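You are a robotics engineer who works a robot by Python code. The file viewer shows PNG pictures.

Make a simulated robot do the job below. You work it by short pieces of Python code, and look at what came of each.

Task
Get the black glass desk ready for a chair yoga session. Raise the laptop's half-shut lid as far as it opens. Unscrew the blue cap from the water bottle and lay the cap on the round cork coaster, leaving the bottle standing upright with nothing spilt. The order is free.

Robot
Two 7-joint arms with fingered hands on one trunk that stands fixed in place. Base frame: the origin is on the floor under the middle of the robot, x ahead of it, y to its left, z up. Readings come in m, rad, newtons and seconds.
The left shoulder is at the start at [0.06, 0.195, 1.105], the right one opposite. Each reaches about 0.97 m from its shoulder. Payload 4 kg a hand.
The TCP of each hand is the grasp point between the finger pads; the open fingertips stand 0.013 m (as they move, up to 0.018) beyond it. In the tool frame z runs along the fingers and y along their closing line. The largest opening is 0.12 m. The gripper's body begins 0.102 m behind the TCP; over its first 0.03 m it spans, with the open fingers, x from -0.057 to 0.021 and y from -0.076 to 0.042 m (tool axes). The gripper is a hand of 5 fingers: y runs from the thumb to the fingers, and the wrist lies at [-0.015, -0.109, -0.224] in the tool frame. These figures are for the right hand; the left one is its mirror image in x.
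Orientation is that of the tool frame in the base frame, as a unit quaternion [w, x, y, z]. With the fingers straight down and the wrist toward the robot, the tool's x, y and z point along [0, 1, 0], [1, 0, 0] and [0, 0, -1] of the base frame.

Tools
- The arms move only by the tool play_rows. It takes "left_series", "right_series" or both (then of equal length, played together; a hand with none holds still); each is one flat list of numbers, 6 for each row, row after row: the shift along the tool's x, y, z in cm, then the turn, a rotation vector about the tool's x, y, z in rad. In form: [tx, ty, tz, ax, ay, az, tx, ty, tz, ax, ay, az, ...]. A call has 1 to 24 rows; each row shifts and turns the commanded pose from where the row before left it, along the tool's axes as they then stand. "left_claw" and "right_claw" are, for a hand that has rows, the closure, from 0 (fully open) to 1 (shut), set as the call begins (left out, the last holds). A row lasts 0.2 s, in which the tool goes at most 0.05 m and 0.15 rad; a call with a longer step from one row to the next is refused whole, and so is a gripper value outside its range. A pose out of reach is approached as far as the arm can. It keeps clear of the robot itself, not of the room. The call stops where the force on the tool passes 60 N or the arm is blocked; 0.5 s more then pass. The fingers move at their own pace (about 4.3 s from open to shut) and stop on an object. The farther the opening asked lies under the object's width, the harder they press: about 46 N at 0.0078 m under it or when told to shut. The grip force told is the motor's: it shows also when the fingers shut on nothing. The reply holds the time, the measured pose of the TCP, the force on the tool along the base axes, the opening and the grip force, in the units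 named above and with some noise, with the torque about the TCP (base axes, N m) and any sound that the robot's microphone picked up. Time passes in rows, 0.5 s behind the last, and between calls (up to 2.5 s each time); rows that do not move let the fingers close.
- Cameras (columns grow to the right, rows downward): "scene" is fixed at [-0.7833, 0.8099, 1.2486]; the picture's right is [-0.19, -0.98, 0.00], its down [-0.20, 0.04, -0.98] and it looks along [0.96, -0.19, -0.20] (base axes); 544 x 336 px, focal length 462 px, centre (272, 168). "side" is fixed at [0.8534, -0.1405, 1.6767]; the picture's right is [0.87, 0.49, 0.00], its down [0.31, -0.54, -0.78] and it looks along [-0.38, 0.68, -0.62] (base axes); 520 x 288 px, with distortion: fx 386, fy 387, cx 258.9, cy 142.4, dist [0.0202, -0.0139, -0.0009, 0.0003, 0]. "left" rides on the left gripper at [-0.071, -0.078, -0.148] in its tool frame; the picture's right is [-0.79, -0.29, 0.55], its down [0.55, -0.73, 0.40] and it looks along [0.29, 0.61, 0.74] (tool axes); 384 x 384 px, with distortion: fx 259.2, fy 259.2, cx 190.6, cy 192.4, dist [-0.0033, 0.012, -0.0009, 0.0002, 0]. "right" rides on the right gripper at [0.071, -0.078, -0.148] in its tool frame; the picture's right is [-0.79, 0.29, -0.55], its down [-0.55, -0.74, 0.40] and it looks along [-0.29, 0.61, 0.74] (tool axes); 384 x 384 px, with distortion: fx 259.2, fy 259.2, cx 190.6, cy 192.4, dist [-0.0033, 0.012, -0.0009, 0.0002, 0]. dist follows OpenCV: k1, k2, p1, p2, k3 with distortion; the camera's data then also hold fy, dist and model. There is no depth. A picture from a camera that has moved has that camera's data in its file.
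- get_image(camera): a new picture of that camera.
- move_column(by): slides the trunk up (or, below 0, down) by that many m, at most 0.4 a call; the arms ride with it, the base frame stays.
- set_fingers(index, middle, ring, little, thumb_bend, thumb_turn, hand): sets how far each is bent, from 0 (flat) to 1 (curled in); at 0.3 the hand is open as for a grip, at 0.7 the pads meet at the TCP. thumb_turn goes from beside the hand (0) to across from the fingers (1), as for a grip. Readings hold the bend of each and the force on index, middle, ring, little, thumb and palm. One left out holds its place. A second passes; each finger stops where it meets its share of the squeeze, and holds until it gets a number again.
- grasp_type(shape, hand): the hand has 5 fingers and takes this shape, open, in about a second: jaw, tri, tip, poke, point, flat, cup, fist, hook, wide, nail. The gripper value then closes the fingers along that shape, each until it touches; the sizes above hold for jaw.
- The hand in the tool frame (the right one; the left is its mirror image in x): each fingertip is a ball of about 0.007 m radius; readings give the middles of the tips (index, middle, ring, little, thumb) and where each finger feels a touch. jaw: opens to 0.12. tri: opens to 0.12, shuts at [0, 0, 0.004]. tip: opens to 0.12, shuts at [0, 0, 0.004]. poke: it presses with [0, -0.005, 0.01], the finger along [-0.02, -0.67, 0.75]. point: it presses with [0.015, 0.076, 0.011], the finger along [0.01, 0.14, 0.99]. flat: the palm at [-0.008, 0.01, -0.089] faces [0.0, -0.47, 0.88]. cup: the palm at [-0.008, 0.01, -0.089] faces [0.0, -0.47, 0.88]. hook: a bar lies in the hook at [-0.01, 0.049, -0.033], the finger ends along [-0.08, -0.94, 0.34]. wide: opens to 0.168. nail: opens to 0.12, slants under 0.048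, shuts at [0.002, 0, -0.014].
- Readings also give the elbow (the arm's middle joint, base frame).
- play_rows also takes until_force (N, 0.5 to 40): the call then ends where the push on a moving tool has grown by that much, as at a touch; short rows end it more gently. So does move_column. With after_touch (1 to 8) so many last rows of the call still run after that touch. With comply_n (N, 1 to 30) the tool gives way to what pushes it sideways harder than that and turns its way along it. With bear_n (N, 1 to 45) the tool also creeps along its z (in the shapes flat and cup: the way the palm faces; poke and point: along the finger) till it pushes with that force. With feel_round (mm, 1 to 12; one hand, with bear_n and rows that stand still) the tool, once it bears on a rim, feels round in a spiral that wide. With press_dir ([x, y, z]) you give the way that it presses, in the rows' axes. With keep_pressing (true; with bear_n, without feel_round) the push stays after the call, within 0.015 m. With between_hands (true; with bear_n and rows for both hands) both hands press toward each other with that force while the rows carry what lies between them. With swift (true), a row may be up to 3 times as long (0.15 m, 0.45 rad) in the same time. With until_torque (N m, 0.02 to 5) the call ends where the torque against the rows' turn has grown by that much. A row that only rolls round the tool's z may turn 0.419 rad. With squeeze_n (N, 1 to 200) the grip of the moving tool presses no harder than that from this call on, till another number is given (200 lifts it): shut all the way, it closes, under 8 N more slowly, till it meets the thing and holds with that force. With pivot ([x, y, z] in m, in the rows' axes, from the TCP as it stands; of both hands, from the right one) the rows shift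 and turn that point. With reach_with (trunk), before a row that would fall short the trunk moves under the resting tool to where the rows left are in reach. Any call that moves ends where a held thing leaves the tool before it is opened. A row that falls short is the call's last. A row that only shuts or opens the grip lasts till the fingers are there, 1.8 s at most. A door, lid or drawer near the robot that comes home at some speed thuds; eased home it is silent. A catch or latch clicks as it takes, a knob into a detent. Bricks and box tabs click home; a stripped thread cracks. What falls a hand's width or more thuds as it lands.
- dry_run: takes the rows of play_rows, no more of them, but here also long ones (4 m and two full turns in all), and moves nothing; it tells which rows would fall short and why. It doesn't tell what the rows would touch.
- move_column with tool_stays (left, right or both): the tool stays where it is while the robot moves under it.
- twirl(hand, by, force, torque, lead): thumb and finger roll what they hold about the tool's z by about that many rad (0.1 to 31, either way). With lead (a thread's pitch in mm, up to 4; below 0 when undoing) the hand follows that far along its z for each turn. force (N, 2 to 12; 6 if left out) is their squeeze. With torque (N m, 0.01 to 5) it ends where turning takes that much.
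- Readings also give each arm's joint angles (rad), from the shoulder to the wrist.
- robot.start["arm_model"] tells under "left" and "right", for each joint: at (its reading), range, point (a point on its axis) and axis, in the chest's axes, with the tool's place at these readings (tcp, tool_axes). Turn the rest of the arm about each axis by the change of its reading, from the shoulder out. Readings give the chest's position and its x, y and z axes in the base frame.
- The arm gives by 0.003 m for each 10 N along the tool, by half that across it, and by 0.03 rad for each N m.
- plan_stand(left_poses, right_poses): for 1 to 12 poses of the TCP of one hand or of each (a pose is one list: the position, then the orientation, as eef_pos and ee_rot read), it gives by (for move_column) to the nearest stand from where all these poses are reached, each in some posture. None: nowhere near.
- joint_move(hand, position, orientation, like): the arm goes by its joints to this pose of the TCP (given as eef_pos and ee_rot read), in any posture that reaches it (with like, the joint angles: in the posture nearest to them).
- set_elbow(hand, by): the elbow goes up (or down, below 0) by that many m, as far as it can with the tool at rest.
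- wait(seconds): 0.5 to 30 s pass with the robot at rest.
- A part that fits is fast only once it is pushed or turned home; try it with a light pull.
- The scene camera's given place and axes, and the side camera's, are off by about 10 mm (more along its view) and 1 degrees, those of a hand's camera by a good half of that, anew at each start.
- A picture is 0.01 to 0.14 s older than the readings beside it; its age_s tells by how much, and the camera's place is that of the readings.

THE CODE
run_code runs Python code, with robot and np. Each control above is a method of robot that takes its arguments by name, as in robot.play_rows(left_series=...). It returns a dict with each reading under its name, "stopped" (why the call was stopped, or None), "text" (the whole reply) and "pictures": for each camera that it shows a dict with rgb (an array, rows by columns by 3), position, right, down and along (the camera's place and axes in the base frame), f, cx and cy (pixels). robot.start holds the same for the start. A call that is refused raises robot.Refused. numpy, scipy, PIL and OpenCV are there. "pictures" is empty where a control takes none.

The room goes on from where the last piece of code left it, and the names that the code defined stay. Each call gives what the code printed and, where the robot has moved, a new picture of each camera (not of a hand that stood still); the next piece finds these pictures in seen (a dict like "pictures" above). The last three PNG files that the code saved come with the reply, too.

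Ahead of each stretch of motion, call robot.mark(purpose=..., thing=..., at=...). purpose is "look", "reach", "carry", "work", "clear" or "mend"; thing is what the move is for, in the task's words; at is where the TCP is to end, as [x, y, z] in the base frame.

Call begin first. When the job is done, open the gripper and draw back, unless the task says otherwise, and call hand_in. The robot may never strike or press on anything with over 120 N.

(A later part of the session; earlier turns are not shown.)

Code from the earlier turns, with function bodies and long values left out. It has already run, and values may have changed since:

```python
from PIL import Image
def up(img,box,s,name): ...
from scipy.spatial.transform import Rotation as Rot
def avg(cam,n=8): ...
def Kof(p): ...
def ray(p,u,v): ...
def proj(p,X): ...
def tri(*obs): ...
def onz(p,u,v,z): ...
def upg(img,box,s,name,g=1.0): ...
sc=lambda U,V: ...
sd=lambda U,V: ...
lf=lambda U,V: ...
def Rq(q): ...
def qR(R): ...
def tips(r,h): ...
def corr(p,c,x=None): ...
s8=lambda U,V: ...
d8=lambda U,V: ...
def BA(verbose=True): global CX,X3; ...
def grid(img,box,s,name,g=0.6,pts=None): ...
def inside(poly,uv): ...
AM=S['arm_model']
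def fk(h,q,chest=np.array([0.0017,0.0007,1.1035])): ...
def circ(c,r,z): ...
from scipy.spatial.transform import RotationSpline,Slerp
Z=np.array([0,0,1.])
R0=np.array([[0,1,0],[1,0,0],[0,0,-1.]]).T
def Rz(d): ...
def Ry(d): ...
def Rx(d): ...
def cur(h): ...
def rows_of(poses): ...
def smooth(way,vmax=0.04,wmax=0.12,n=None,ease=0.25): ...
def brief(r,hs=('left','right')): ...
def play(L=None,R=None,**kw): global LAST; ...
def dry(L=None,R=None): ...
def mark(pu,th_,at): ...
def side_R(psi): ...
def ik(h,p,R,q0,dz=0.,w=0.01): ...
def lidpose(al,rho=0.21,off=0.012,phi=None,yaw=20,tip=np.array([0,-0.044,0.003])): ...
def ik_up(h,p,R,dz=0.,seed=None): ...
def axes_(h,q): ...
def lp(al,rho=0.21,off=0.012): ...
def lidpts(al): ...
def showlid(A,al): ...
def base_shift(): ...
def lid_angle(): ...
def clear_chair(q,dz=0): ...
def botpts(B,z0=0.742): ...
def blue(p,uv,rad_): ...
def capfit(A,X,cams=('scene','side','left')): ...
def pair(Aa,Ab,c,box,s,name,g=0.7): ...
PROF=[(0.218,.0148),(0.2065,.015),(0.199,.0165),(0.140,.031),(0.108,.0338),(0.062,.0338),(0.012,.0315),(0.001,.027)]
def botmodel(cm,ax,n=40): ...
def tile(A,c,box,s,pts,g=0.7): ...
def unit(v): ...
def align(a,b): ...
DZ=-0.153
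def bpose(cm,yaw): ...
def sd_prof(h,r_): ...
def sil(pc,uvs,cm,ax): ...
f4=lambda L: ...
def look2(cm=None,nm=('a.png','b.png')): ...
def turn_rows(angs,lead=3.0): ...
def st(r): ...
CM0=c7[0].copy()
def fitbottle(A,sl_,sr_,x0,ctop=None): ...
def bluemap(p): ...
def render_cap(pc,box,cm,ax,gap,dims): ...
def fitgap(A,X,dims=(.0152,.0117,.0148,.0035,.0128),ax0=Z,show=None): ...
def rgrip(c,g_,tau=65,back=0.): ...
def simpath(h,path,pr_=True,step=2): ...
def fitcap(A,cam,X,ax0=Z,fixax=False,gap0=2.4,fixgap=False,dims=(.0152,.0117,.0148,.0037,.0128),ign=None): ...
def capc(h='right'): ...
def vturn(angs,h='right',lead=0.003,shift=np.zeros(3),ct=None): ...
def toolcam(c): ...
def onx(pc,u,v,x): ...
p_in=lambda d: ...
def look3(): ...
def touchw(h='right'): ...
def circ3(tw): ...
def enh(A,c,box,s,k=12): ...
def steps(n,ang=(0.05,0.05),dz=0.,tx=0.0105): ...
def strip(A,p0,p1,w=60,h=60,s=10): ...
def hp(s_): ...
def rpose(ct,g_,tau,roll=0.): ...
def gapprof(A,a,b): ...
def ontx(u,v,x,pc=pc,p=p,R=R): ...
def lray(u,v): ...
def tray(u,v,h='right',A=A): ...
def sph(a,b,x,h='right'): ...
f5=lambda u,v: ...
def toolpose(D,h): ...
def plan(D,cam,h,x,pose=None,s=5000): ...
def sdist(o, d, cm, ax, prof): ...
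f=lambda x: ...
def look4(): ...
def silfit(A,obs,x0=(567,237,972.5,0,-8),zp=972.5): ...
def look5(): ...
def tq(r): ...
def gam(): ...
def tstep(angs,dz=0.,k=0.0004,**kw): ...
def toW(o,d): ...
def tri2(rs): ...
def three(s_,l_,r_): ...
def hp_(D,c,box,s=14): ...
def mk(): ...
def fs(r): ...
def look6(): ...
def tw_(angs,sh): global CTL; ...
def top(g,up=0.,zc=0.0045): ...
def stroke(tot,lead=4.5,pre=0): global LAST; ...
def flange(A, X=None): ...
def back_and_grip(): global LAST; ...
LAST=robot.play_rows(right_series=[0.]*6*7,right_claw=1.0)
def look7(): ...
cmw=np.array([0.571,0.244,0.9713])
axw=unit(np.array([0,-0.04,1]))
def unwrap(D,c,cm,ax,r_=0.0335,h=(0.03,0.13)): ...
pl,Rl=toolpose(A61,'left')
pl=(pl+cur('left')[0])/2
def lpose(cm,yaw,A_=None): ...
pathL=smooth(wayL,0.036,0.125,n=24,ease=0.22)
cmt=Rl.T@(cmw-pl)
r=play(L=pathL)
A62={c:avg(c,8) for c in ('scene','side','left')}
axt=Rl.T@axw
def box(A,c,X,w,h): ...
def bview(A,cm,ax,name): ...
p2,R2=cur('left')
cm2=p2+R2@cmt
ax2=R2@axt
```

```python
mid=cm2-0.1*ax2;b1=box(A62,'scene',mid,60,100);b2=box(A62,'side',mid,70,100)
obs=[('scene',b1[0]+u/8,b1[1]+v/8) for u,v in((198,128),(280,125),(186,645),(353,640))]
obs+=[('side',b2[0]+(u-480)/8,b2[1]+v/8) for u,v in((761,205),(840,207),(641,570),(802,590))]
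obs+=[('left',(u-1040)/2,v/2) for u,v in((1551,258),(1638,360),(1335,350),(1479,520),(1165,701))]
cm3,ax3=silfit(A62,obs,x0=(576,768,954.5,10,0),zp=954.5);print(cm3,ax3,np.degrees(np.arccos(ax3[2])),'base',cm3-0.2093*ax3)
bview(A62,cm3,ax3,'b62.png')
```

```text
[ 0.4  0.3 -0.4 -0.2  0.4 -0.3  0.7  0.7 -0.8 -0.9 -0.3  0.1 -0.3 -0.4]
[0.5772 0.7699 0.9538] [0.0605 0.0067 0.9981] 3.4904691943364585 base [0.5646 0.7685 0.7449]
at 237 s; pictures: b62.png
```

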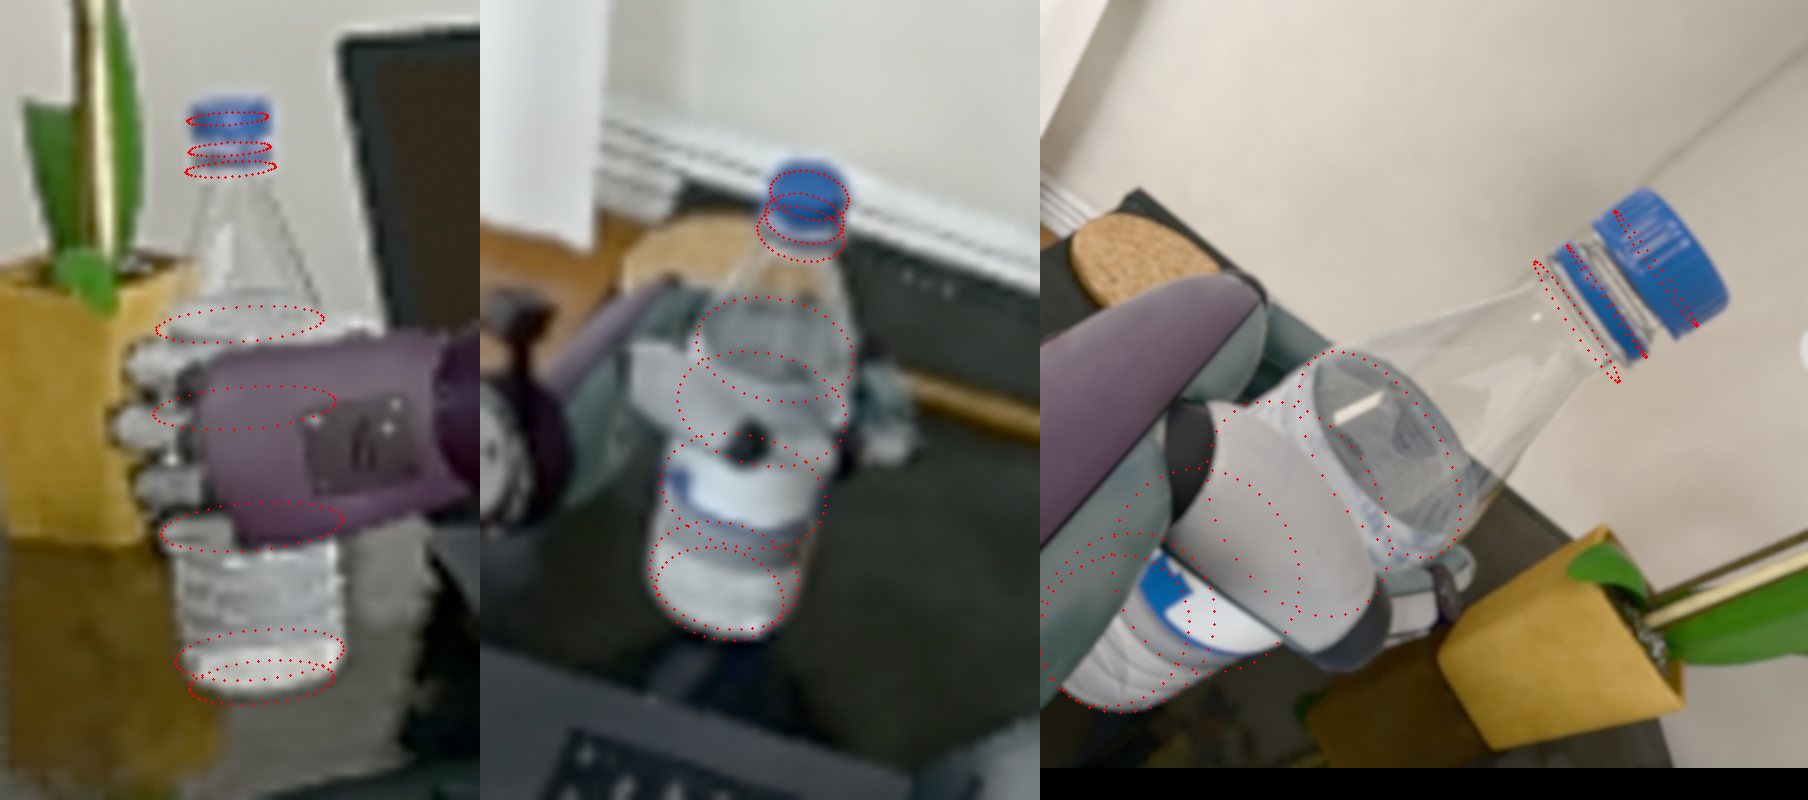

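```python
cm3=cm3+0.0027*ax3
M=align(ax3,Z);tgt=CM0+[0,0,0.002]
pe,Re=tgt+M@(p2-cm3),M@R2
path=smooth([(p2,R2),(pe,Re)],n=3,ease=0)+[(pe-0.0015*i*Z,Re) for i in range(1,9)]
r=play(L=path,until_force=4.0);brief(r,('left',))
A63={c:avg(c,8) for c in ('scene','side','left')}
bview(A63,CM0,Z,'b63.png');print(capfit(A63,CM0+0.007*Z))
```

```text
t 238.7 stopped stopped in row 8 (left hand): the force on the tool changed by as much as was asked; the commanded pose now lies on the row's line, as far along as the tool got
  left {'eef_pos': [0.6193, 0.7955, 0.8526], 'ee_rot': [0.659, -0.175, 0.723, 0.113], 'wrist_force': [0.4, 0.2, -2.8], 'torque': [0.06, -0.13, -0.02], 'grip_width': 0.0086, 'finger_force': 27.3, 'bend': [0.73, 0.74, 0.73, 0.67, 0.62, 1.0], 'finger forces': [32.9, 0.1, 8.5, 0.0, 43.8, 0.0], 'fingertips': [[-0.0073, -0.0044, 0.0013], [0.0102, -0.007, 0.0], [0.0268, -0.0035, -0.0018], [0.0428, 0.0155, -0.0153], [0.0013, -0.0213, 0.0022]], 'touch': [[-0.0134, 0.0253, -0.0543], None, [0.0334, 0.0242, -0.0305], None, [-0.0055, -0.0282, -0.0725]], 'joint angles': [0.983, 0.73, 0.41, 1.396, 0.421, -0.848, 0.754], 'elbow': [0.2164, 0.4726, 1.1044]}
   {"left joints allow a turn about the tool's z of": [6.283, -0.698], 'chest position': [0.0024, 0.0021, 0.9521], 'stopped in row 8 (left hand)': "the force on the tool changed by as much as was asked; the commanded pose now lies on the row's line, as far along as the tool got"} | clock: 238.7 | stopped in row 8 (left hand): the force on the tool changed by as much as was asked; the commanded pose now lies on the row's line, as far along as the tool got
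(array([0.5719, 0.7694, 0.9565]), [0.0012, 0.0006, 0.0008])
at 239 s; pictures: scene, side, b63.png
```

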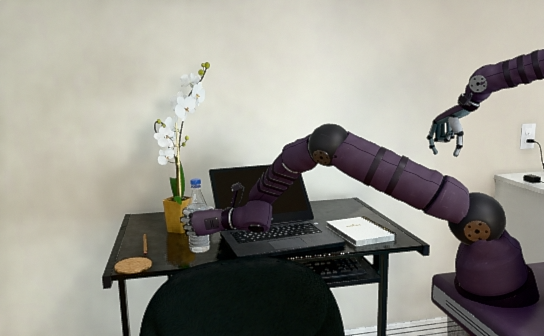

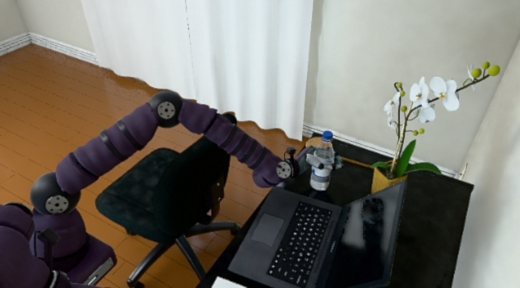

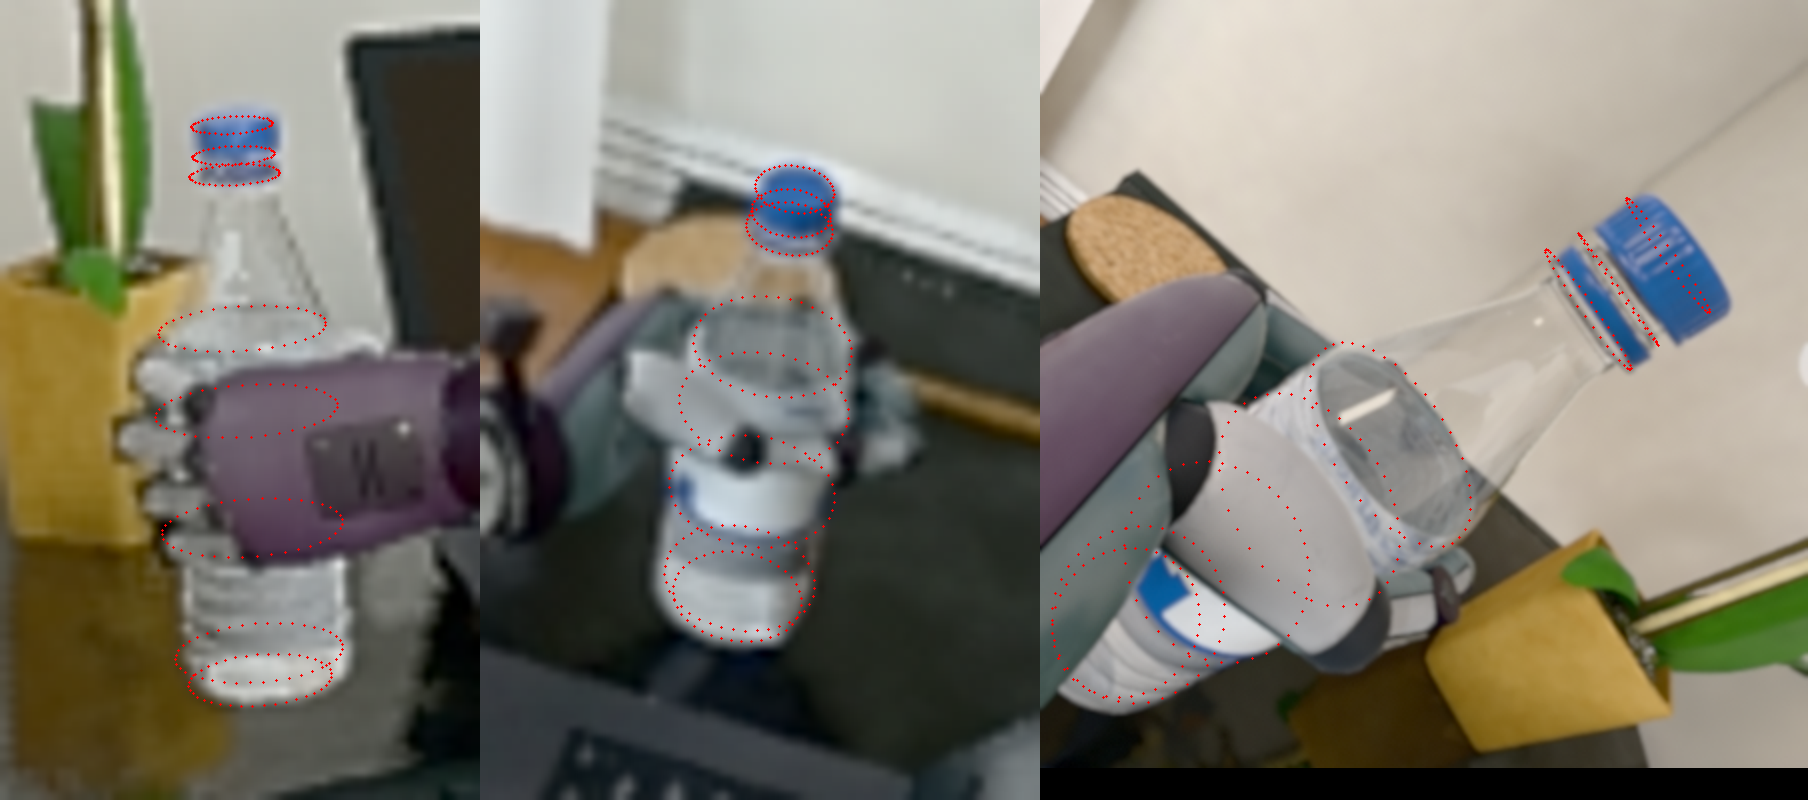

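```python
print(np.array(AM['left']['range']).round(2))
lo,hi=np.array(AM['left']['range']).T
q_now=np.array(LAST['left_joint angles'])
CP=np.array([0.5715,0.7705,0.960]);PC=np.array([0.490,0.960,0.749+0.0085])
res=[]
import time;t0=time.time()
seeds=[q_now,np.array([1.3,1.0,0.8,0.8,-1.0,-0.5,0.5]),np.array([1.,1.,0.,0.8,1.5,-0.8,0.]),np.array([1.,1.,0.,0.8,-1.5,0.5,0.])]
for tau in (-50,-40,-30,30,40,50,55,60):
    for psi in ((110,130,150,170) if tau<0 else (-40,-25,-10,5,20)):
        R_=Rz(psi)@Rx(tau)@R0;best=None
        for s in seeds:
            q,e,pt=ik('left',PC-R_@np.array([0,0,0.0045]),R_,s,DZ)
            if best is None or e<best[1]-1e-4: best=(q,e,pt)
        q,e,pt=best
        print(tau,psi,round(e,4),q.round(2),pt[3].round(2),pt[5].round(2),clear_chair(q,DZ))
print(time.time()-t0)
```

```text
[[-2.25  2.25]
 [-1.47  2.06]
 [-2.57  2.57]
 [ 0.03  2.57]
 [-2.86  2.86]
 [-2.01  2.01]
 [-3.    3.  ]]
-50 110 0.0 [ 0.81  0.98 -0.49  0.85  0.26  0.04  1.1 ] [0.26 0.47 1.03] [0.35 0.79 0.89] [0.07  0.846 0.059]
-50 130 0.0 [ 1.28  1.01  0.78  0.71  1.25 -0.71 -0.75] [0.18 0.53 1.01] [0.42 0.76 0.89] [0.116 0.829 0.064]
-50 150 0.0001 [ 1.07  1.19  0.94  0.34  1.04 -1.06 -0.7 ] [0.25 0.49 0.96] [0.49 0.75 0.89] [0.186 0.829 0.072]
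-50 170 0.0277 [ 0.86  1.29  0.21  0.39 -1.57  1.23  2.92] [0.29 0.46 0.92] [0.54 0.74 0.89] [0.199 0.773 0.071]
-40 110 0.0 [ 0.79  1.02 -0.55  0.76 -0.03  0.24  1.34] [0.27 0.47 1.02] [0.38 0.8  0.92] [0.116 0.845 0.089]
-40 130 0.0 [ 1.24  1.12  1.02  0.46  1.28 -0.87 -1.17] [0.2  0.52 0.98] [0.44 0.78 0.92] [0.161 0.858 0.07 ]
-40 150 0.0031 [ 0.93  1.24  0.35  0.39 -1.55  1.07  2.5 ] [0.28 0.47 0.94] [0.5  0.77 0.92] [0.193 0.806 0.077]
-40 170 0.0426 [ 0.89  1.25  0.35  0.39 -1.57  1.27  2.75] [0.29 0.47 0.93] [0.53 0.75 0.92] [0.206 0.802 0.084]
-30 110 0.0 [ 0.87  1.08 -0.33  0.53 -0.37  0.53  1.41] [0.26 0.48 0.99] [0.41 0.81 0.95] [0.162 0.857 0.096]
-30 130 0.0002 [ 0.98  1.19  0.42  0.38 -1.4   0.92  1.99] [0.26 0.49 0.95] [0.46 0.79 0.95] [0.19  0.838 0.081]
-30 150 0.0258 [ 0.95  1.21  0.48  0.39 -1.57  1.15  2.33] [0.27 0.48 0.95] [0.5  0.77 0.94] [0.201 0.828 0.086]
-30 170 0.0611 [ 0.91  1.22  0.48  0.39 -1.57  1.33  2.6 ] [0.28 0.47 0.95] [0.52 0.76 0.94] [0.212 0.826 0.091]
30 -40 0.0623 [ 1.1   1.17 -0.83  0.39 -1.57 -1.21  0.65] [0.19 0.53 0.95] [0.32 0.87 0.95] [0.048 0.838 0.042]
30 -25 0.0391 [ 1.08  1.17 -0.85  0.39 -1.57 -1.07  0.85] [0.19 0.52 0.95] [0.33 0.86 0.95] [0.056 0.84  0.047]
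30 -10 0.0205 [ 1.03  1.18 -0.93  0.39 -1.57 -0.93  1.1 ] [0.21 0.52 0.95] [0.36 0.85 0.96] [0.07  0.845 0.054]
30 5 0.0087 [ 1.19  1.24  1.55  0.39 -1.53  0.8  -0.97] [0.22 0.51 0.96] [0.39 0.84 0.96] [0.148 0.907 0.064]
30 20 0.0054 [ 1.13  1.21  1.18  0.39 -1.51  0.71 -0.52] [0.24 0.5  0.96] [0.42 0.82 0.96] [0.176 0.895 0.075]
40 -40 0.0398 [ 1.13  1.18 -0.71  0.39 -1.57 -1.16  0.5 ] [0.18 0.53 0.94] [0.31 0.87 0.93] [0.034 0.818 0.029]
40 -25 0.0143 [ 1.09  1.19 -0.75  0.39 -1.56 -1.    0.7 ] [0.19 0.52 0.94] [0.33 0.86 0.94] [0.045 0.822 0.037]
40 -10 0.0001 [ 0.92  1.12 -0.91  0.64 -1.44 -0.82  0.78] [0.24 0.5  0.98] [0.36 0.85 0.94] [0.062 0.827 0.076]
40 5 0.0001 [ 1.13  0.97  0.48  0.71 -0.68  0.35 -0.91] [0.21 0.51 1.02] [0.39 0.82 0.94] [0.141 0.891 0.093]
40 20 0.0 [ 0.92  1.   -0.    0.68 -0.73  0.32 -0.34] [0.25 0.49 1.01] [0.43 0.8  0.94] [0.173 0.851 0.108]
50 -40 0.0201 [ 1.17  1.2  -0.56  0.39 -1.56 -1.11  0.33] [0.18 0.53 0.93] [0.3  0.88 0.91] [0.015 0.794 0.013]
50 -25 0.0 [ 0.95  1.12 -0.83  0.71 -1.27 -0.96  0.31] [0.23 0.51 0.98] [0.32 0.86 0.92] [0.024 0.797 0.05 ]
50 -10 0.0 [ 0.84  0.97 -0.62  0.99 -1.25 -0.6   0.18] [0.25 0.48 1.03] [0.35 0.82 0.92] [0.038 0.798 0.075]
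50 5 0.0 [ 0.85  0.9  -0.3   1.02 -0.93 -0.15 -0.2 ] [0.25 0.48 1.05] [0.4  0.79 0.92] [0.098 0.807 0.094]
50 20 0.0 [ 0.65  1.07 -0.68  0.87 -0.6   0.03 -0.04] [0.3  0.45 1.01] [0.44 0.77 0.92] [0.141 0.802 0.11 ]
55 -40 0.0117 [ 1.18  1.22 -0.48  0.39 -1.56 -1.09  0.23] [0.17 0.53 0.93] [0.29 0.88 0.9 ] [0.009 0.78  0.004]
55 -25 0.0 [ 0.92  1.06 -0.72  0.87 -1.21 -0.91  0.07] [0.24 0.5  1.  ] [0.32 0.84 0.9 ] [0.014 0.783 0.047]
55 -10 0.0 [ 0.85  0.93 -0.5   1.07 -1.07 -0.54 -0.13] [0.25 0.48 1.04] [0.35 0.8  0.9 ] [0.042 0.786 0.065]
55 5 0.0 [ 0.7   0.97 -0.58  1.04 -0.61 -0.26 -0.34] [0.28 0.46 1.04] [0.4  0.77 0.9 ] [0.104 0.793 0.087]
55 20 0.0 [ 0.55  1.17 -0.97  0.89 -0.41 -0.05 -0.02] [0.33 0.42 0.99] [0.45 0.76 0.9 ] [0.137 0.784 0.102]
60 -40 0.0043 [ 1.2   1.23 -0.41  0.39 -1.54 -1.07  0.12] [0.17 0.53 0.92] [0.28 0.88 0.88] [ 0.008  0.765 -0.007]
60 -25 0.0 [ 0.91  1.02 -0.65  0.97 -1.12 -0.89 -0.14] [0.24 0.5  1.01] [0.31 0.83 0.88] [0.012 0.768 0.037]
60 -10 0.0 [ 0.82  0.93 -0.5   1.12 -0.86 -0.55 -0.38] [0.25 0.48 1.04] [0.35 0.79 0.88] [0.05  0.775 0.052]
60 5 0.0 [ 0.61  1.04 -0.77  1.06 -0.38 -0.34 -0.45] [0.31 0.44 1.03] [0.4  0.76 0.88] [0.103 0.777 0.08 ]
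60 20 0.0 [ 0.5   1.3  -1.2   0.9  -0.24 -0.09  0.  ] [0.34 0.41 0.96] [0.45 0.74 0.88] [0.136 0.766 0.092]
8.775996685028076
at 239 s; pictures: none, as the robot has not moved
```

```python
p3,R3=cur('left')
mark('clear','water bottle',p3-0.002*Z)
r=play(L=[(p3,R3),(p3-0.0015*Z,R3),(p3-0.0025*Z,R3)]+[(p3-0.0025*Z,R3)]*8,left_claw=0.0);brief(r,('left',))
A64={c:avg(c,8) for c in ('scene','side','left')}
bview(A64,CM0,Z,'b64.png');print(capfit(A64,CM0+0.007*Z))
```

```text
t 241.0 stopped None
  left {'eef_pos': [0.6175, 0.7959, 0.8529], 'ee_rot': [0.662, -0.176, 0.72, 0.112], 'wrist_force': [0.5, -1.4, 0.6], 'mean force': [-0.24, -0.73, 0.06], 'torque': [0.0, 0.02, 0.04], 'grip_width': 0.1113, 'finger_force': 0.0, 'bend': [0.3, 0.3, 0.3, 0.3, 0.36, 0.99], 'finger forces': [0.1, 0.1, 0.0, 0.0, 0.8, 0.0], 'fingertips': [[-0.0076, 0.0674, 0.005], [0.0111, 0.067, 0.0051], [0.0275, 0.0675, -0.0007], [0.0429, 0.0697, -0.0177], [-0.0057, -0.0656, 0.0018]], 'touch': [None, None, None, None, [-0.0079, -0.0268, -0.0696]], 'joint angles': [0.984, 0.737, 0.412, 1.396, 0.414, -0.855, 0.764], 'elbow': [0.2185, 0.4729, 1.1008]}
   {"left joints allow a turn about the tool's z of": [6.283, -0.698], 'chest position': [0.0022, 0.002, 0.9522]} | clock: 241.0 | chest axes: [[1.0, 0.0, -0.0014], [0.0, 1.0, -0.0014], [0.0014, 0.0014, 1.0]]
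(array([0.5705, 0.7756, 0.957 ]), [0.0008, 0.0004, 0.0007])
at 242 s; pictures: scene, left, side, b64.png
```

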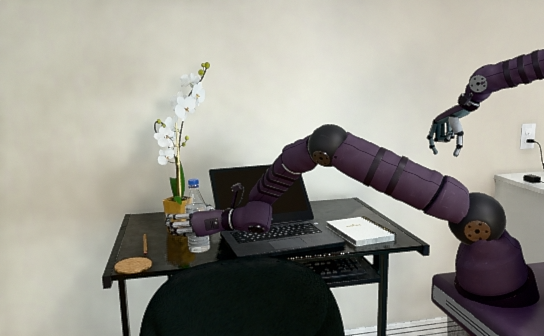

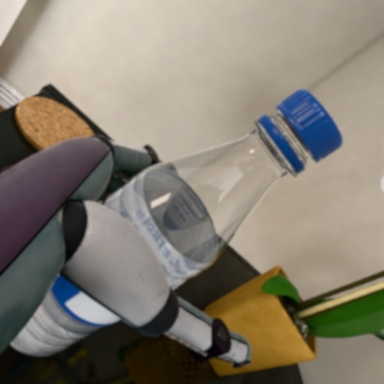

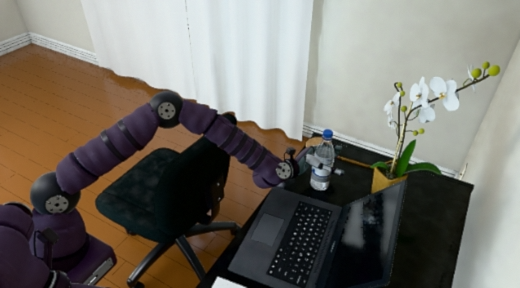

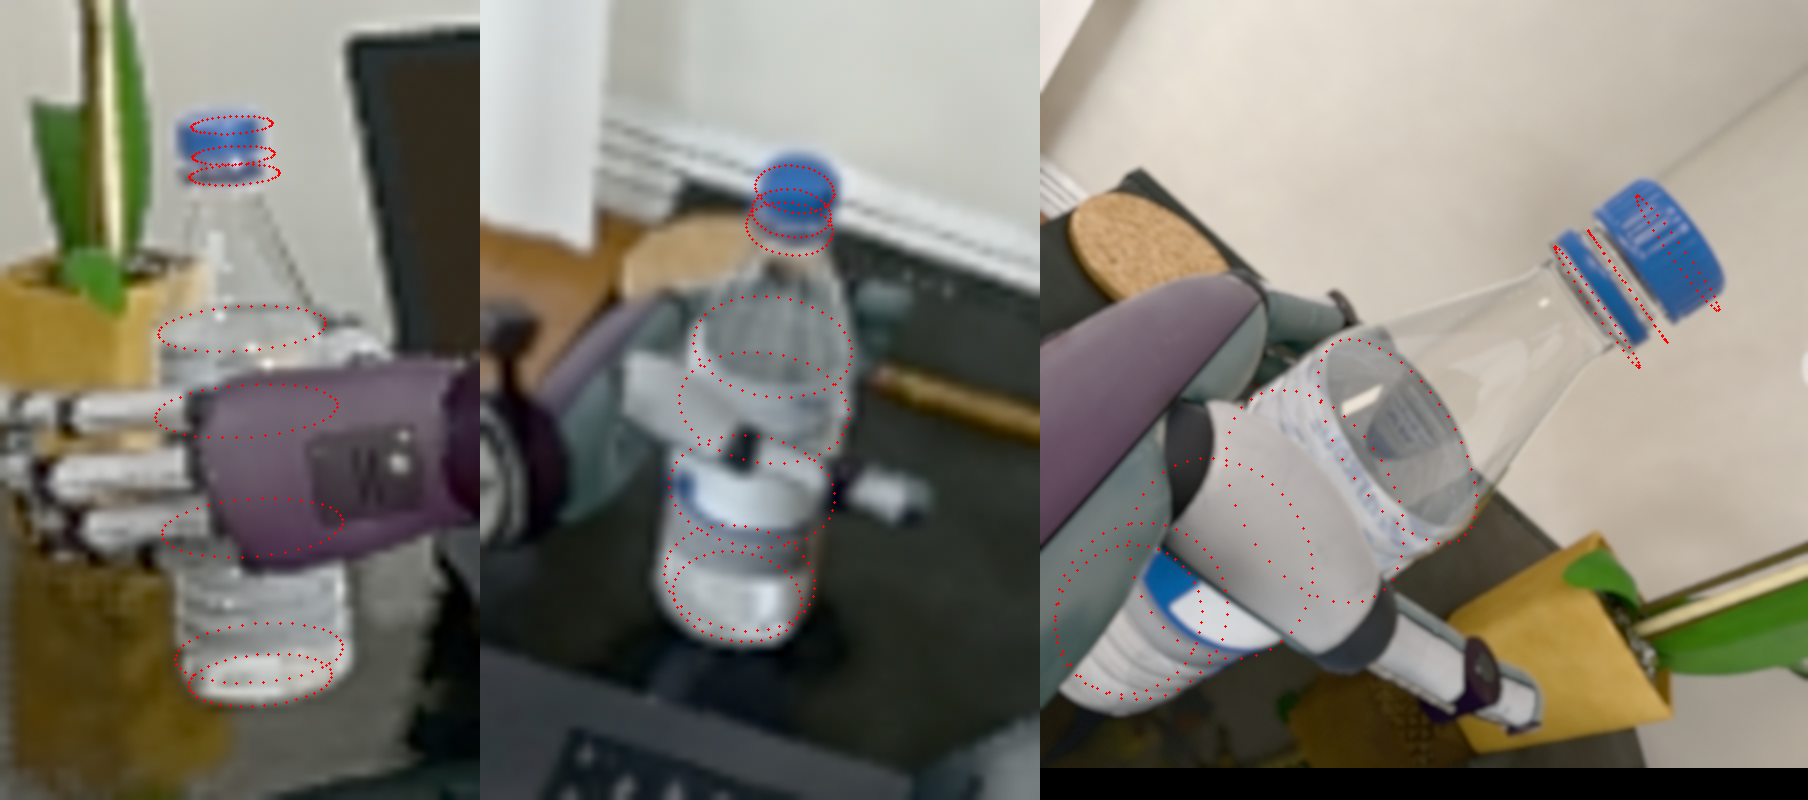

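```python
p4,R4=cur('left')
RP=Rz(112)@Rx(-35)@R0
CP=np.array([0.5712,0.7702,0.959])
hz=unit(R4[:,2]*[1,1,0]);hy=np.cross(Z,hz)
Rm=lambda s:Slerp([0,1],Rot.from_matrix([R4,RP]))([s]).as_matrix()[0]
way=[(p4,R4),(p4-0.018*hz-0.008*hy+0.002*Z,R4),(p4-0.05*hz-0.007*hy+0.06*Z,Rm(0.35)),(CP-RP@np.array([0,0,0.045]),RP)]
path=smooth(way,0.025,0.10,ease=0.3)
print(len(path));print(dry(L=path));simpath('left',path,True,2)
B=np.vstack([np.array([0.5712,0.7702,0.7436+h])+np.interp(h,[p[0] for p in PROF[::-1]],[p[1] for p in PROF[::-1]])*np.c_[np.cos(np.linspace(0,6.28,36)),np.sin(np.linspace(0,6.28,36)),np.zeros(36)] for h in np.linspace(0,0.222,75)])
for p_,R_ in path:
    T=(B-p_)@R_;m=(T[:,0]>-0.03)&(T[:,0]<0.06)
    print(p_.round(3),T[m].min(0).round(3)[1:],T[m].max(0).round(3)[1:], np.linalg.norm(T-[-0.0079,-0.0268,-0.0696],axis=1).min().round(3),np.linalg.norm(T-[-0.071,-0.078,-0.148],axis=1).min().round(3))
```

```text
15
every row is in reach
left fingertips at the last pose, as now bent (base frame): [[0.53, 0.827, 0.995], [0.517, 0.821, 0.985], [0.502, 0.816, 0.98], [0.479, 0.808, 0.985], [0.576, 0.703, 0.996]]
0 [0.618 0.796 0.853] [ 0.98  0.74  0.41  1.39  0.41 -0.85  0.76] 0.0 [0.22 0.47 1.1 ] [0.098 0.803 0.091]
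2 [0.61  0.787 0.854] [ 0.99  0.71  0.41  1.45  0.41 -0.88  0.78] 0.0 [0.21 0.47 1.11] [0.092 0.804 0.087]
4 [0.589 0.774 0.874] [ 0.99  0.59  0.4   1.54  0.52 -0.81  0.69] 0.0 [0.2  0.46 1.15] [0.106 0.842 0.1  ]
6 [0.576 0.77  0.91 ] [ 0.95  0.44  0.33  1.5   0.9  -0.59  0.26] 0.0 [0.18 0.43 1.19] [0.165 0.921 0.154]
8 [0.563 0.766 0.942] [ 1.    0.35  0.34  1.4   1.46 -0.51 -0.43] 0.0 [0.15 0.42 1.21] [0.212 0.993 0.215]
10 [0.553 0.762 0.972] [ 1.09  0.33  0.45  1.28  1.87 -0.64 -1.01] 0.0 [0.14 0.42 1.21] [0.274 1.054 0.274]
12 [0.548 0.761 0.99 ] [ 1.09  0.36  0.5   1.16  2.   -0.81 -1.27] 0.0 [0.15 0.42 1.21] [0.319 1.094 0.277]
14 [0.547 0.761 0.996] [ 1.08  0.38  0.51  1.1   2.02 -0.88 -1.34] 0.0 [0.15 0.43 1.2 ] [0.334 1.106 0.276]
[0.618 0.796 0.853] [-0.038 -0.086] [ 0.032 -0.014] 0.006 0.091
[0.616 0.794 0.853] [-0.037 -0.084] [ 0.034 -0.011] 0.004 0.094
[0.61  0.787 0.854] [-0.033 -0.076] [ 0.038 -0.003] 0.005 0.103
[0.599 0.779 0.858] [-0.03  -0.062] [0.041 0.011] 0.017 0.115
[0.589 0.774 0.874] [-0.029 -0.05 ] [0.041 0.027] 0.028 0.122
[0.582 0.772 0.892] [-0.029 -0.039] [0.04  0.041] 0.038 0.126
[0.576 0.77  0.91 ] [-0.029 -0.032] [0.039 0.056] 0.046 0.134
[0.569 0.768 0.926] [-0.029 -0.029] [0.037 0.072] 0.052 0.146
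[0.563 0.766 0.942] [-0.029 -0.017] [0.036 0.091] 0.058 0.16
[0.557 0.764 0.958] [-0.03  -0.005] [0.035 0.11 ] 0.069 0.173
[0.553 0.762 0.972] [-0.031  0.008] [0.034 0.133] 0.082 0.186
[0.55  0.761 0.983] [-0.032  0.019] [0.034 0.155] 0.092 0.197
[0.548 0.761 0.99 ] [-0.033  0.026] [0.034 0.172] 0.099 0.203
[0.547 0.761 0.994] [-0.033  0.03 ] [0.033 0.185] 0.103 0.207
[0.547 0.761 0.996] [-0.034  0.031] [0.033 0.189] 0.105 0.208
at 244 s; pictures: scene, side
```

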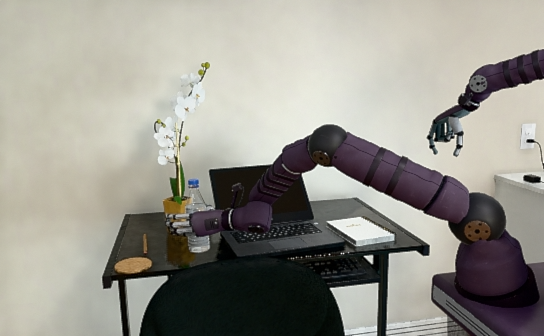

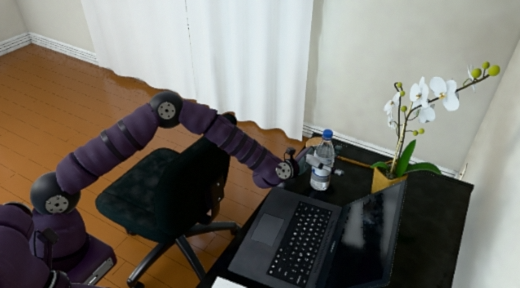

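```python
def simq(path,q,step=2):
    out=[]
    for i,(p_,R_) in enumerate(path):
        q,e,pt=ik('left',p_,R_,q,DZ);a=axes_('left',q)[5]
        D=B-pt[5];s=D@a;r_=np.linalg.norm(D-np.outer(s,a),axis=1)
        dh=np.hypot(np.maximum(abs(s+.033)-.078,0),np.maximum(r_-.047,0)).min()
        T=(B-p_)@R_;dc=np.linalg.norm(T-[-0.071,-0.078,-0.148],axis=1).min()
        db=min(np.linalg.norm(B-x,axis=1).min() for x in np.linspace(pt[5],p_+R_@[0.015,-0.02,-0.1],8))-0.05
        if i%step==0 or i==len(path)-1: print(i,p_.round(3),q.round(2),round(e,4),clear_chair(q,DZ),'bottle: housing %.3f cam %.3f body %.3f'%(dh,dc,db))
    return q
for (ps0,ta0),(ps1,ta1) in (((112,-42),(122,-42)),((112,-38),(120,-38))):
    Ra=Rz(ps0)@Rx(ta0)@R0;Rb=Rz(ps1)@Rx(ta1)@R0;o=np.array([0,0,0.0045])
    w=[(CP-Ra@o,Ra),(CP-Ra@o+0.025*Z,Ra),(np.array([0.52,0.88,0.95]),Rz((ps0+ps1)/2)@Rx(ta0)@R0),(PC-Rb@o+0.04*Z,Rb),(PC-Rb@o,Rb)]
    print(ps1,ta1);simq(smooth(w,0.035,0.1),np.array([1.08,0.38,0.51,1.1,2.02,-0.88,-1.34]))
```

```text
122 -42
0 [0.568 0.769 0.962] [ 1.06  0.41  0.47  1.17  1.89 -0.72 -1.12] 0.0 [0.285 1.054 0.271] bottle: housing 0.187 cam 0.173 body 0.042
2 [0.568 0.769 0.98 ] [ 1.06  0.4   0.48  1.15  1.92 -0.75 -1.16] 0.0 [0.301 1.071 0.273] bottle: housing 0.197 cam 0.188 body 0.054
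4 [0.551 0.809 0.977] [ 1.12  0.45  0.49  1.05  1.97 -0.73 -1.24] 0.0 [0.295 1.068 0.264] bottle: housing 0.174 cam 0.175 body 0.053
6 [0.526 0.866 0.958] [ 1.17  0.55  0.48  0.91  2.01 -0.71 -1.33] 0.0 [0.273 1.049 0.238] bottle: housing 0.143 cam 0.154 body 0.065
8 [0.506 0.913 0.917] [ 1.19  0.68  0.46  0.77  2.02 -0.69 -1.37] 0.0 [0.237 1.009 0.196] bottle: housing 0.112 cam 0.129 body 0.084
10 [0.493 0.945 0.861] [ 1.2   0.81  0.43  0.66  2.   -0.65 -1.36] 0.0 [0.195 0.953 0.15 ] bottle: housing 0.090 cam 0.113 body 0.093
12 [0.487 0.958 0.8  ] [ 1.19  0.92  0.39  0.6   1.97 -0.59 -1.31] 0.0 [0.156 0.892 0.106] bottle: housing 0.081 cam 0.111 body 0.088
14 [0.487 0.958 0.765] [ 1.19  0.96  0.36  0.59  1.94 -0.55 -1.26] 0.0 [0.137 0.857 0.083] bottle: housing 0.072 cam 0.103 body 0.082
15 [0.487 0.958 0.761] [ 1.19  0.97  0.36  0.59  1.94 -0.55 -1.26] 0.0 [0.135 0.852 0.08 ] bottle: housing 0.071 cam 0.102 body 0.081
120 -38
0 [0.569 0.769 0.963] [ 1.05  0.44  0.48  1.1   1.94 -0.81 -1.23] 0.0 [0.302 1.065 0.268] bottle: housing 0.187 cam 0.173 body 0.042
2 [0.569 0.769 0.98 ] [ 1.05  0.43  0.49  1.07  1.96 -0.83 -1.27] 0.0 [0.318 1.082 0.269] bottle: housing 0.197 cam 0.189 body 0.056
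4 [0.551 0.809 0.977] [ 1.1   0.48  0.5   0.98  2.01 -0.82 -1.35] 0.0 [0.31  1.08  0.259] bottle: housing 0.175 cam 0.176 body 0.054
6 [0.526 0.866 0.958] [ 1.15  0.59  0.5   0.82  2.05 -0.8  -1.46] 0.0 [0.289 1.061 0.233] bottle: housing 0.144 cam 0.155 body 0.066
8 [0.506 0.913 0.917] [ 1.18  0.72  0.48  0.68  2.07 -0.77 -1.51] 0.0 [0.253 1.02  0.192] bottle: housing 0.114 cam 0.131 body 0.085
10 [0.493 0.945 0.861] [ 1.19  0.85  0.46  0.56  2.06 -0.72 -1.53] 0.0 [0.211 0.965 0.146] bottle: housing 0.092 cam 0.114 body 0.093
12 [0.488 0.959 0.8  ] [ 1.19  0.96  0.44  0.5   2.04 -0.66 -1.5 ] 0.0 [0.17  0.904 0.105] bottle: housing 0.080 cam 0.112 body 0.090
14 [0.488 0.959 0.765] [ 1.19  1.01  0.41  0.49  2.02 -0.62 -1.46] 0.0 [0.149 0.869 0.084] bottle: housing 0.073 cam 0.104 body 0.082
15 [0.488 0.959 0.761] [ 1.19  1.01  0.41  0.49  2.02 -0.61 -1.46] 0.0 [0.147 0.864 0.081] bottle: housing 0.072 cam 0.103 body 0.082
at 244 s; pictures: none, as the robot has not moved
```

```python
RP=Rz(112)@Rx(-40)@R0
way=[(p4,R4),(p4-0.016*hz-0.009*hy+0.001*Z,R4),(p4-0.05*hz-0.007*hy+0.06*Z,Rm(0.35)),(CP-RP@np.array([0,0,0.045]),RP)]
path=smooth(way,0.022,0.085,ease=0.35);print(len(path))
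mark('reach','blue cap',CP-RP@np.array([0,0,0.0045]))
r=play(L=path);brief(r,('left',))
A65={c:avg(c,8) for c in ('scene','side','left')}
bview(A65,CM0,Z,'b65.png');print(capfit(A65,CM0+0.007*Z),capfit(A65,CM0+0.007*Z,('scene','side')))
```

```text
17
t 247.4 stopped None
  left {'eef_pos': [0.5442, 0.7605, 0.9922], 'ee_rot': [0.334, -0.181, 0.923, 0.065], 'wrist_force': [0.1, 0.0, -0.1], 'torque': [-0.01, 0.03, 0.0], 'grip_width': 0.1199, 'finger_force': 0.1, 'bend': [0.3, 0.3, 0.3, 0.3, 0.3, 0.97], 'finger forces': [0.0, 0.0, 0.0, 0.1, 0.0, 0.0], 'fingertips': [[-0.0076, 0.0674, 0.005], [0.0111, 0.067, 0.0051], [0.0275, 0.0675, -0.0007], [0.0429, 0.0697, -0.0177], [-0.0003, -0.0668, 0.0001]], 'joint angles': [1.009, 0.307, 0.349, 1.218, 2.049, -0.726, -1.234], 'elbow': [0.1448, 0.4118, 1.2191]}
   {"left joints allow a turn about the tool's z of": [0.873, -1.047], 'chest position': [0.002, 0.0019, 0.9522]} | clock: 247.4 | chest axes: [[1.0, 0.0, -0.0013], [0.0, 1.0, -0.0014], [0.0013, 0.0014, 1.0]]
(array([0.5695, 0.7667, 0.9557]), [0.0004, 0.0002, 0.0003]) (array([0.5694, 0.7669, 0.9557]), [0.0002, 0.0002])
at 247 s; pictures: scene, left, side, b65.png
```

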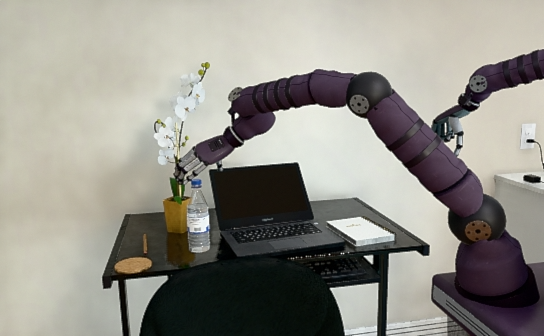

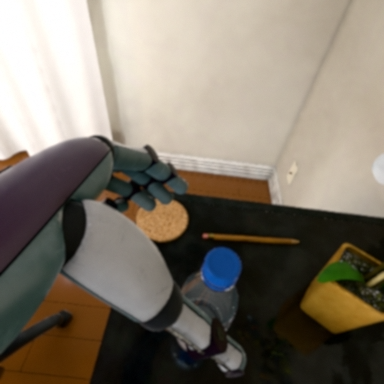

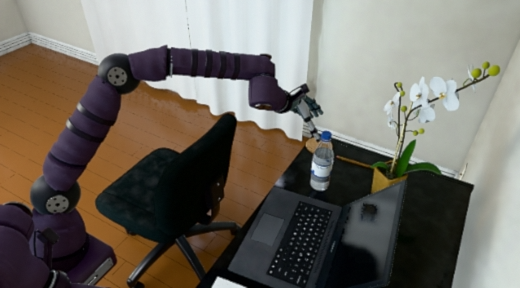

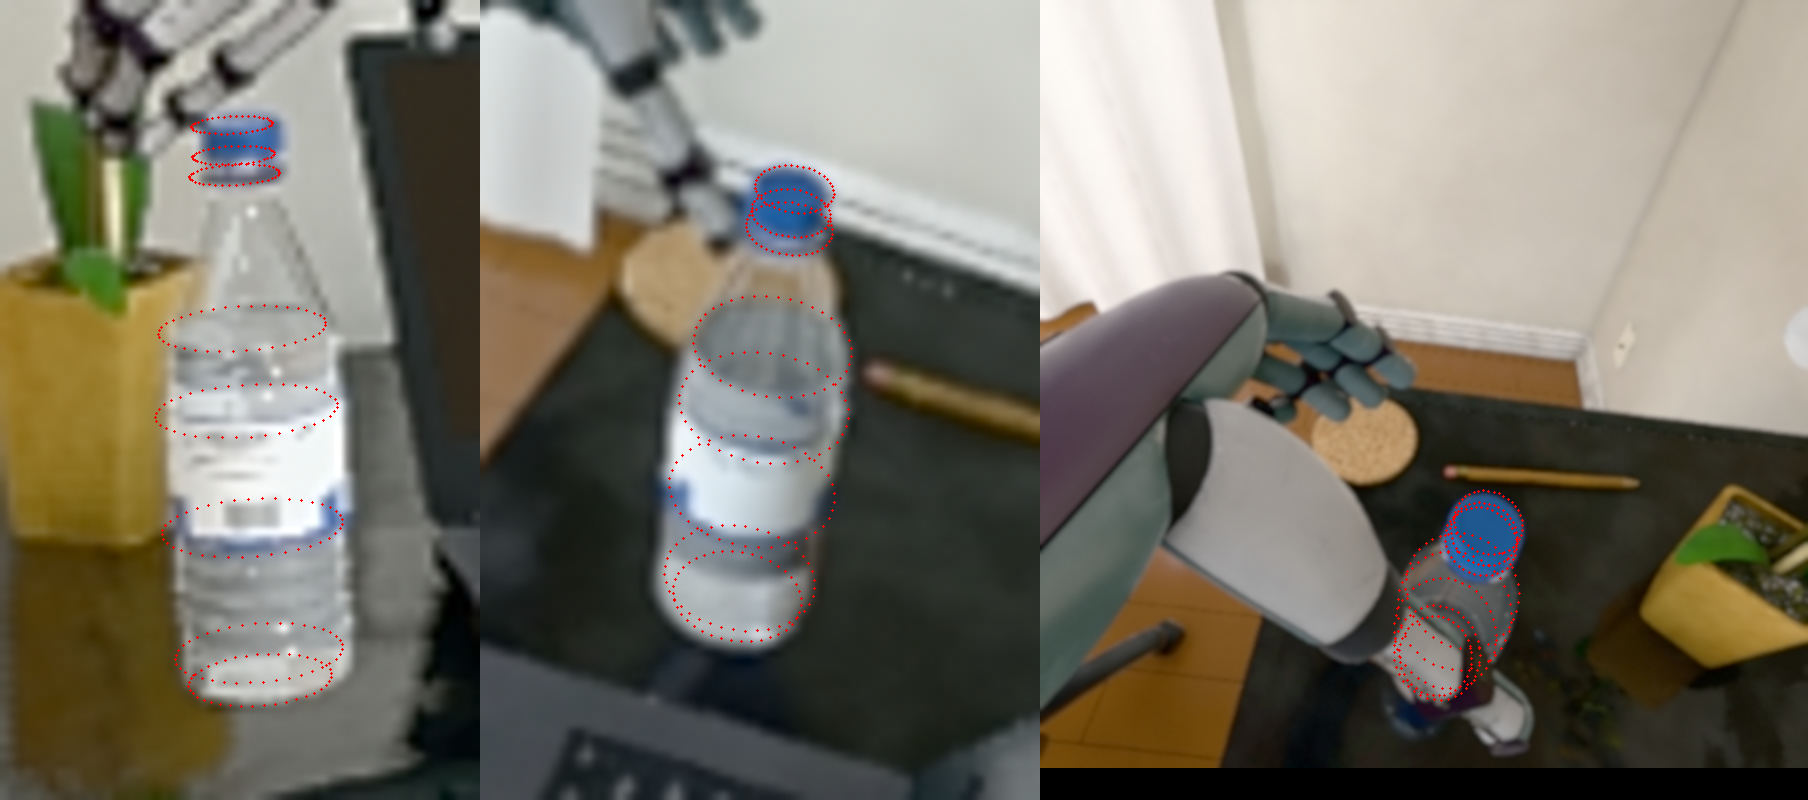

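```python
CP=np.array([0.5695,0.7668,0.9595]);o=np.array([-0.0005,-0.0005,0.0045])
p5,R5=cur('left')
LAST=robot.grasp_type(shape='tip',hand='left');p5=(p5+cur('left')[0])/2
print(LAST['stopped'],LAST['left_finger forces'])
path=smooth([(p5,R5),(CP-RP@o,RP)],n=8,ease=0.3)
r=play(L=path,left_claw=0.62,squeeze_n=8);brief(r,('left',))
A66={c:avg(c,8) for c in ('scene','side','left')}
def capring(c,ax=Z,n=36):
    t=np.linspace(0,2*np.pi,n,endpoint=False);e1=unit(np.cross(ax,[1,0,0]));e2=np.cross(ax,e1)
    return np.vstack([c+h*ax+0.0155*(np.outer(np.cos(t),e1)+np.outer(np.sin(t),e2)) for h in(-0.0062,0.0062)])
def cview(A,c,name,ax=Z,mod=True):
    pts=np.vstack([capring(c,ax),tips(LAST,'left')[[0,4]]]) if mod else None
    ts=[tile(A,'scene',box(A,'scene',c,40,40),15,pts),tile(A,'side',box(A,'side',c,40,40),15,pts),tile(A,'left',box(A,'left',c,150,150),4,pts)]
    Image.fromarray(np.hstack(ts)).save(name)
cview(A66,CP-0.001*Z,'c66.png');print(tips(LAST,'left').round(4))
```

```text
None [0.1, 0.0, 0.1, 0.0, 0.0, 0.0]
t 250.3 stopped None
  left {'eef_pos': [0.5665, 0.7669, 0.9621], 'ee_rot': [0.334, -0.18, 0.923, 0.065], 'wrist_force': [0.4, 0.5, 0.1], 'torque': [0.01, 0.02, -0.02], 'grip_width': 0.0457, 'finger_force': 0.1, 'bend': [0.55, 0.93, 0.95, 0.96, 0.55, 1.0], 'finger forces': [0.0, 0.0, 0.0, 0.0, 0.0, 0.0], 'fingertips': [[0.0001, 0.0282, 0.0036], [0.0093, -0.007, -0.0562], [0.0245, -0.0105, -0.0653], [0.0375, -0.0105, -0.0732], [-0.0007, -0.0311, 0.004]], 'joint angles': [0.963, 0.394, 0.328, 1.164, 1.986, -0.726, -1.18], 'elbow': [0.1646, 0.4274, 1.1995]}
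   {"left joints allow a turn about the tool's z of": [0.873, -1.047], 'chest position': [0.0021, 0.002, 0.9522]} | clock: 250.3 | chest axes: [[1.0, 0.0, -0.0014], [0.0, 1.0, -0.0015], [0.0014, 0.0015, 1.0]]
[[0.558  0.7939 0.9593]
 [0.5292 0.7442 0.9993]
 [0.5143 0.7344 0.9966]
 [0.5003 0.7288 0.9944]
 [0.5811 0.7392 0.9595]]
at 250 s; pictures: scene, left, side, c66.png
```

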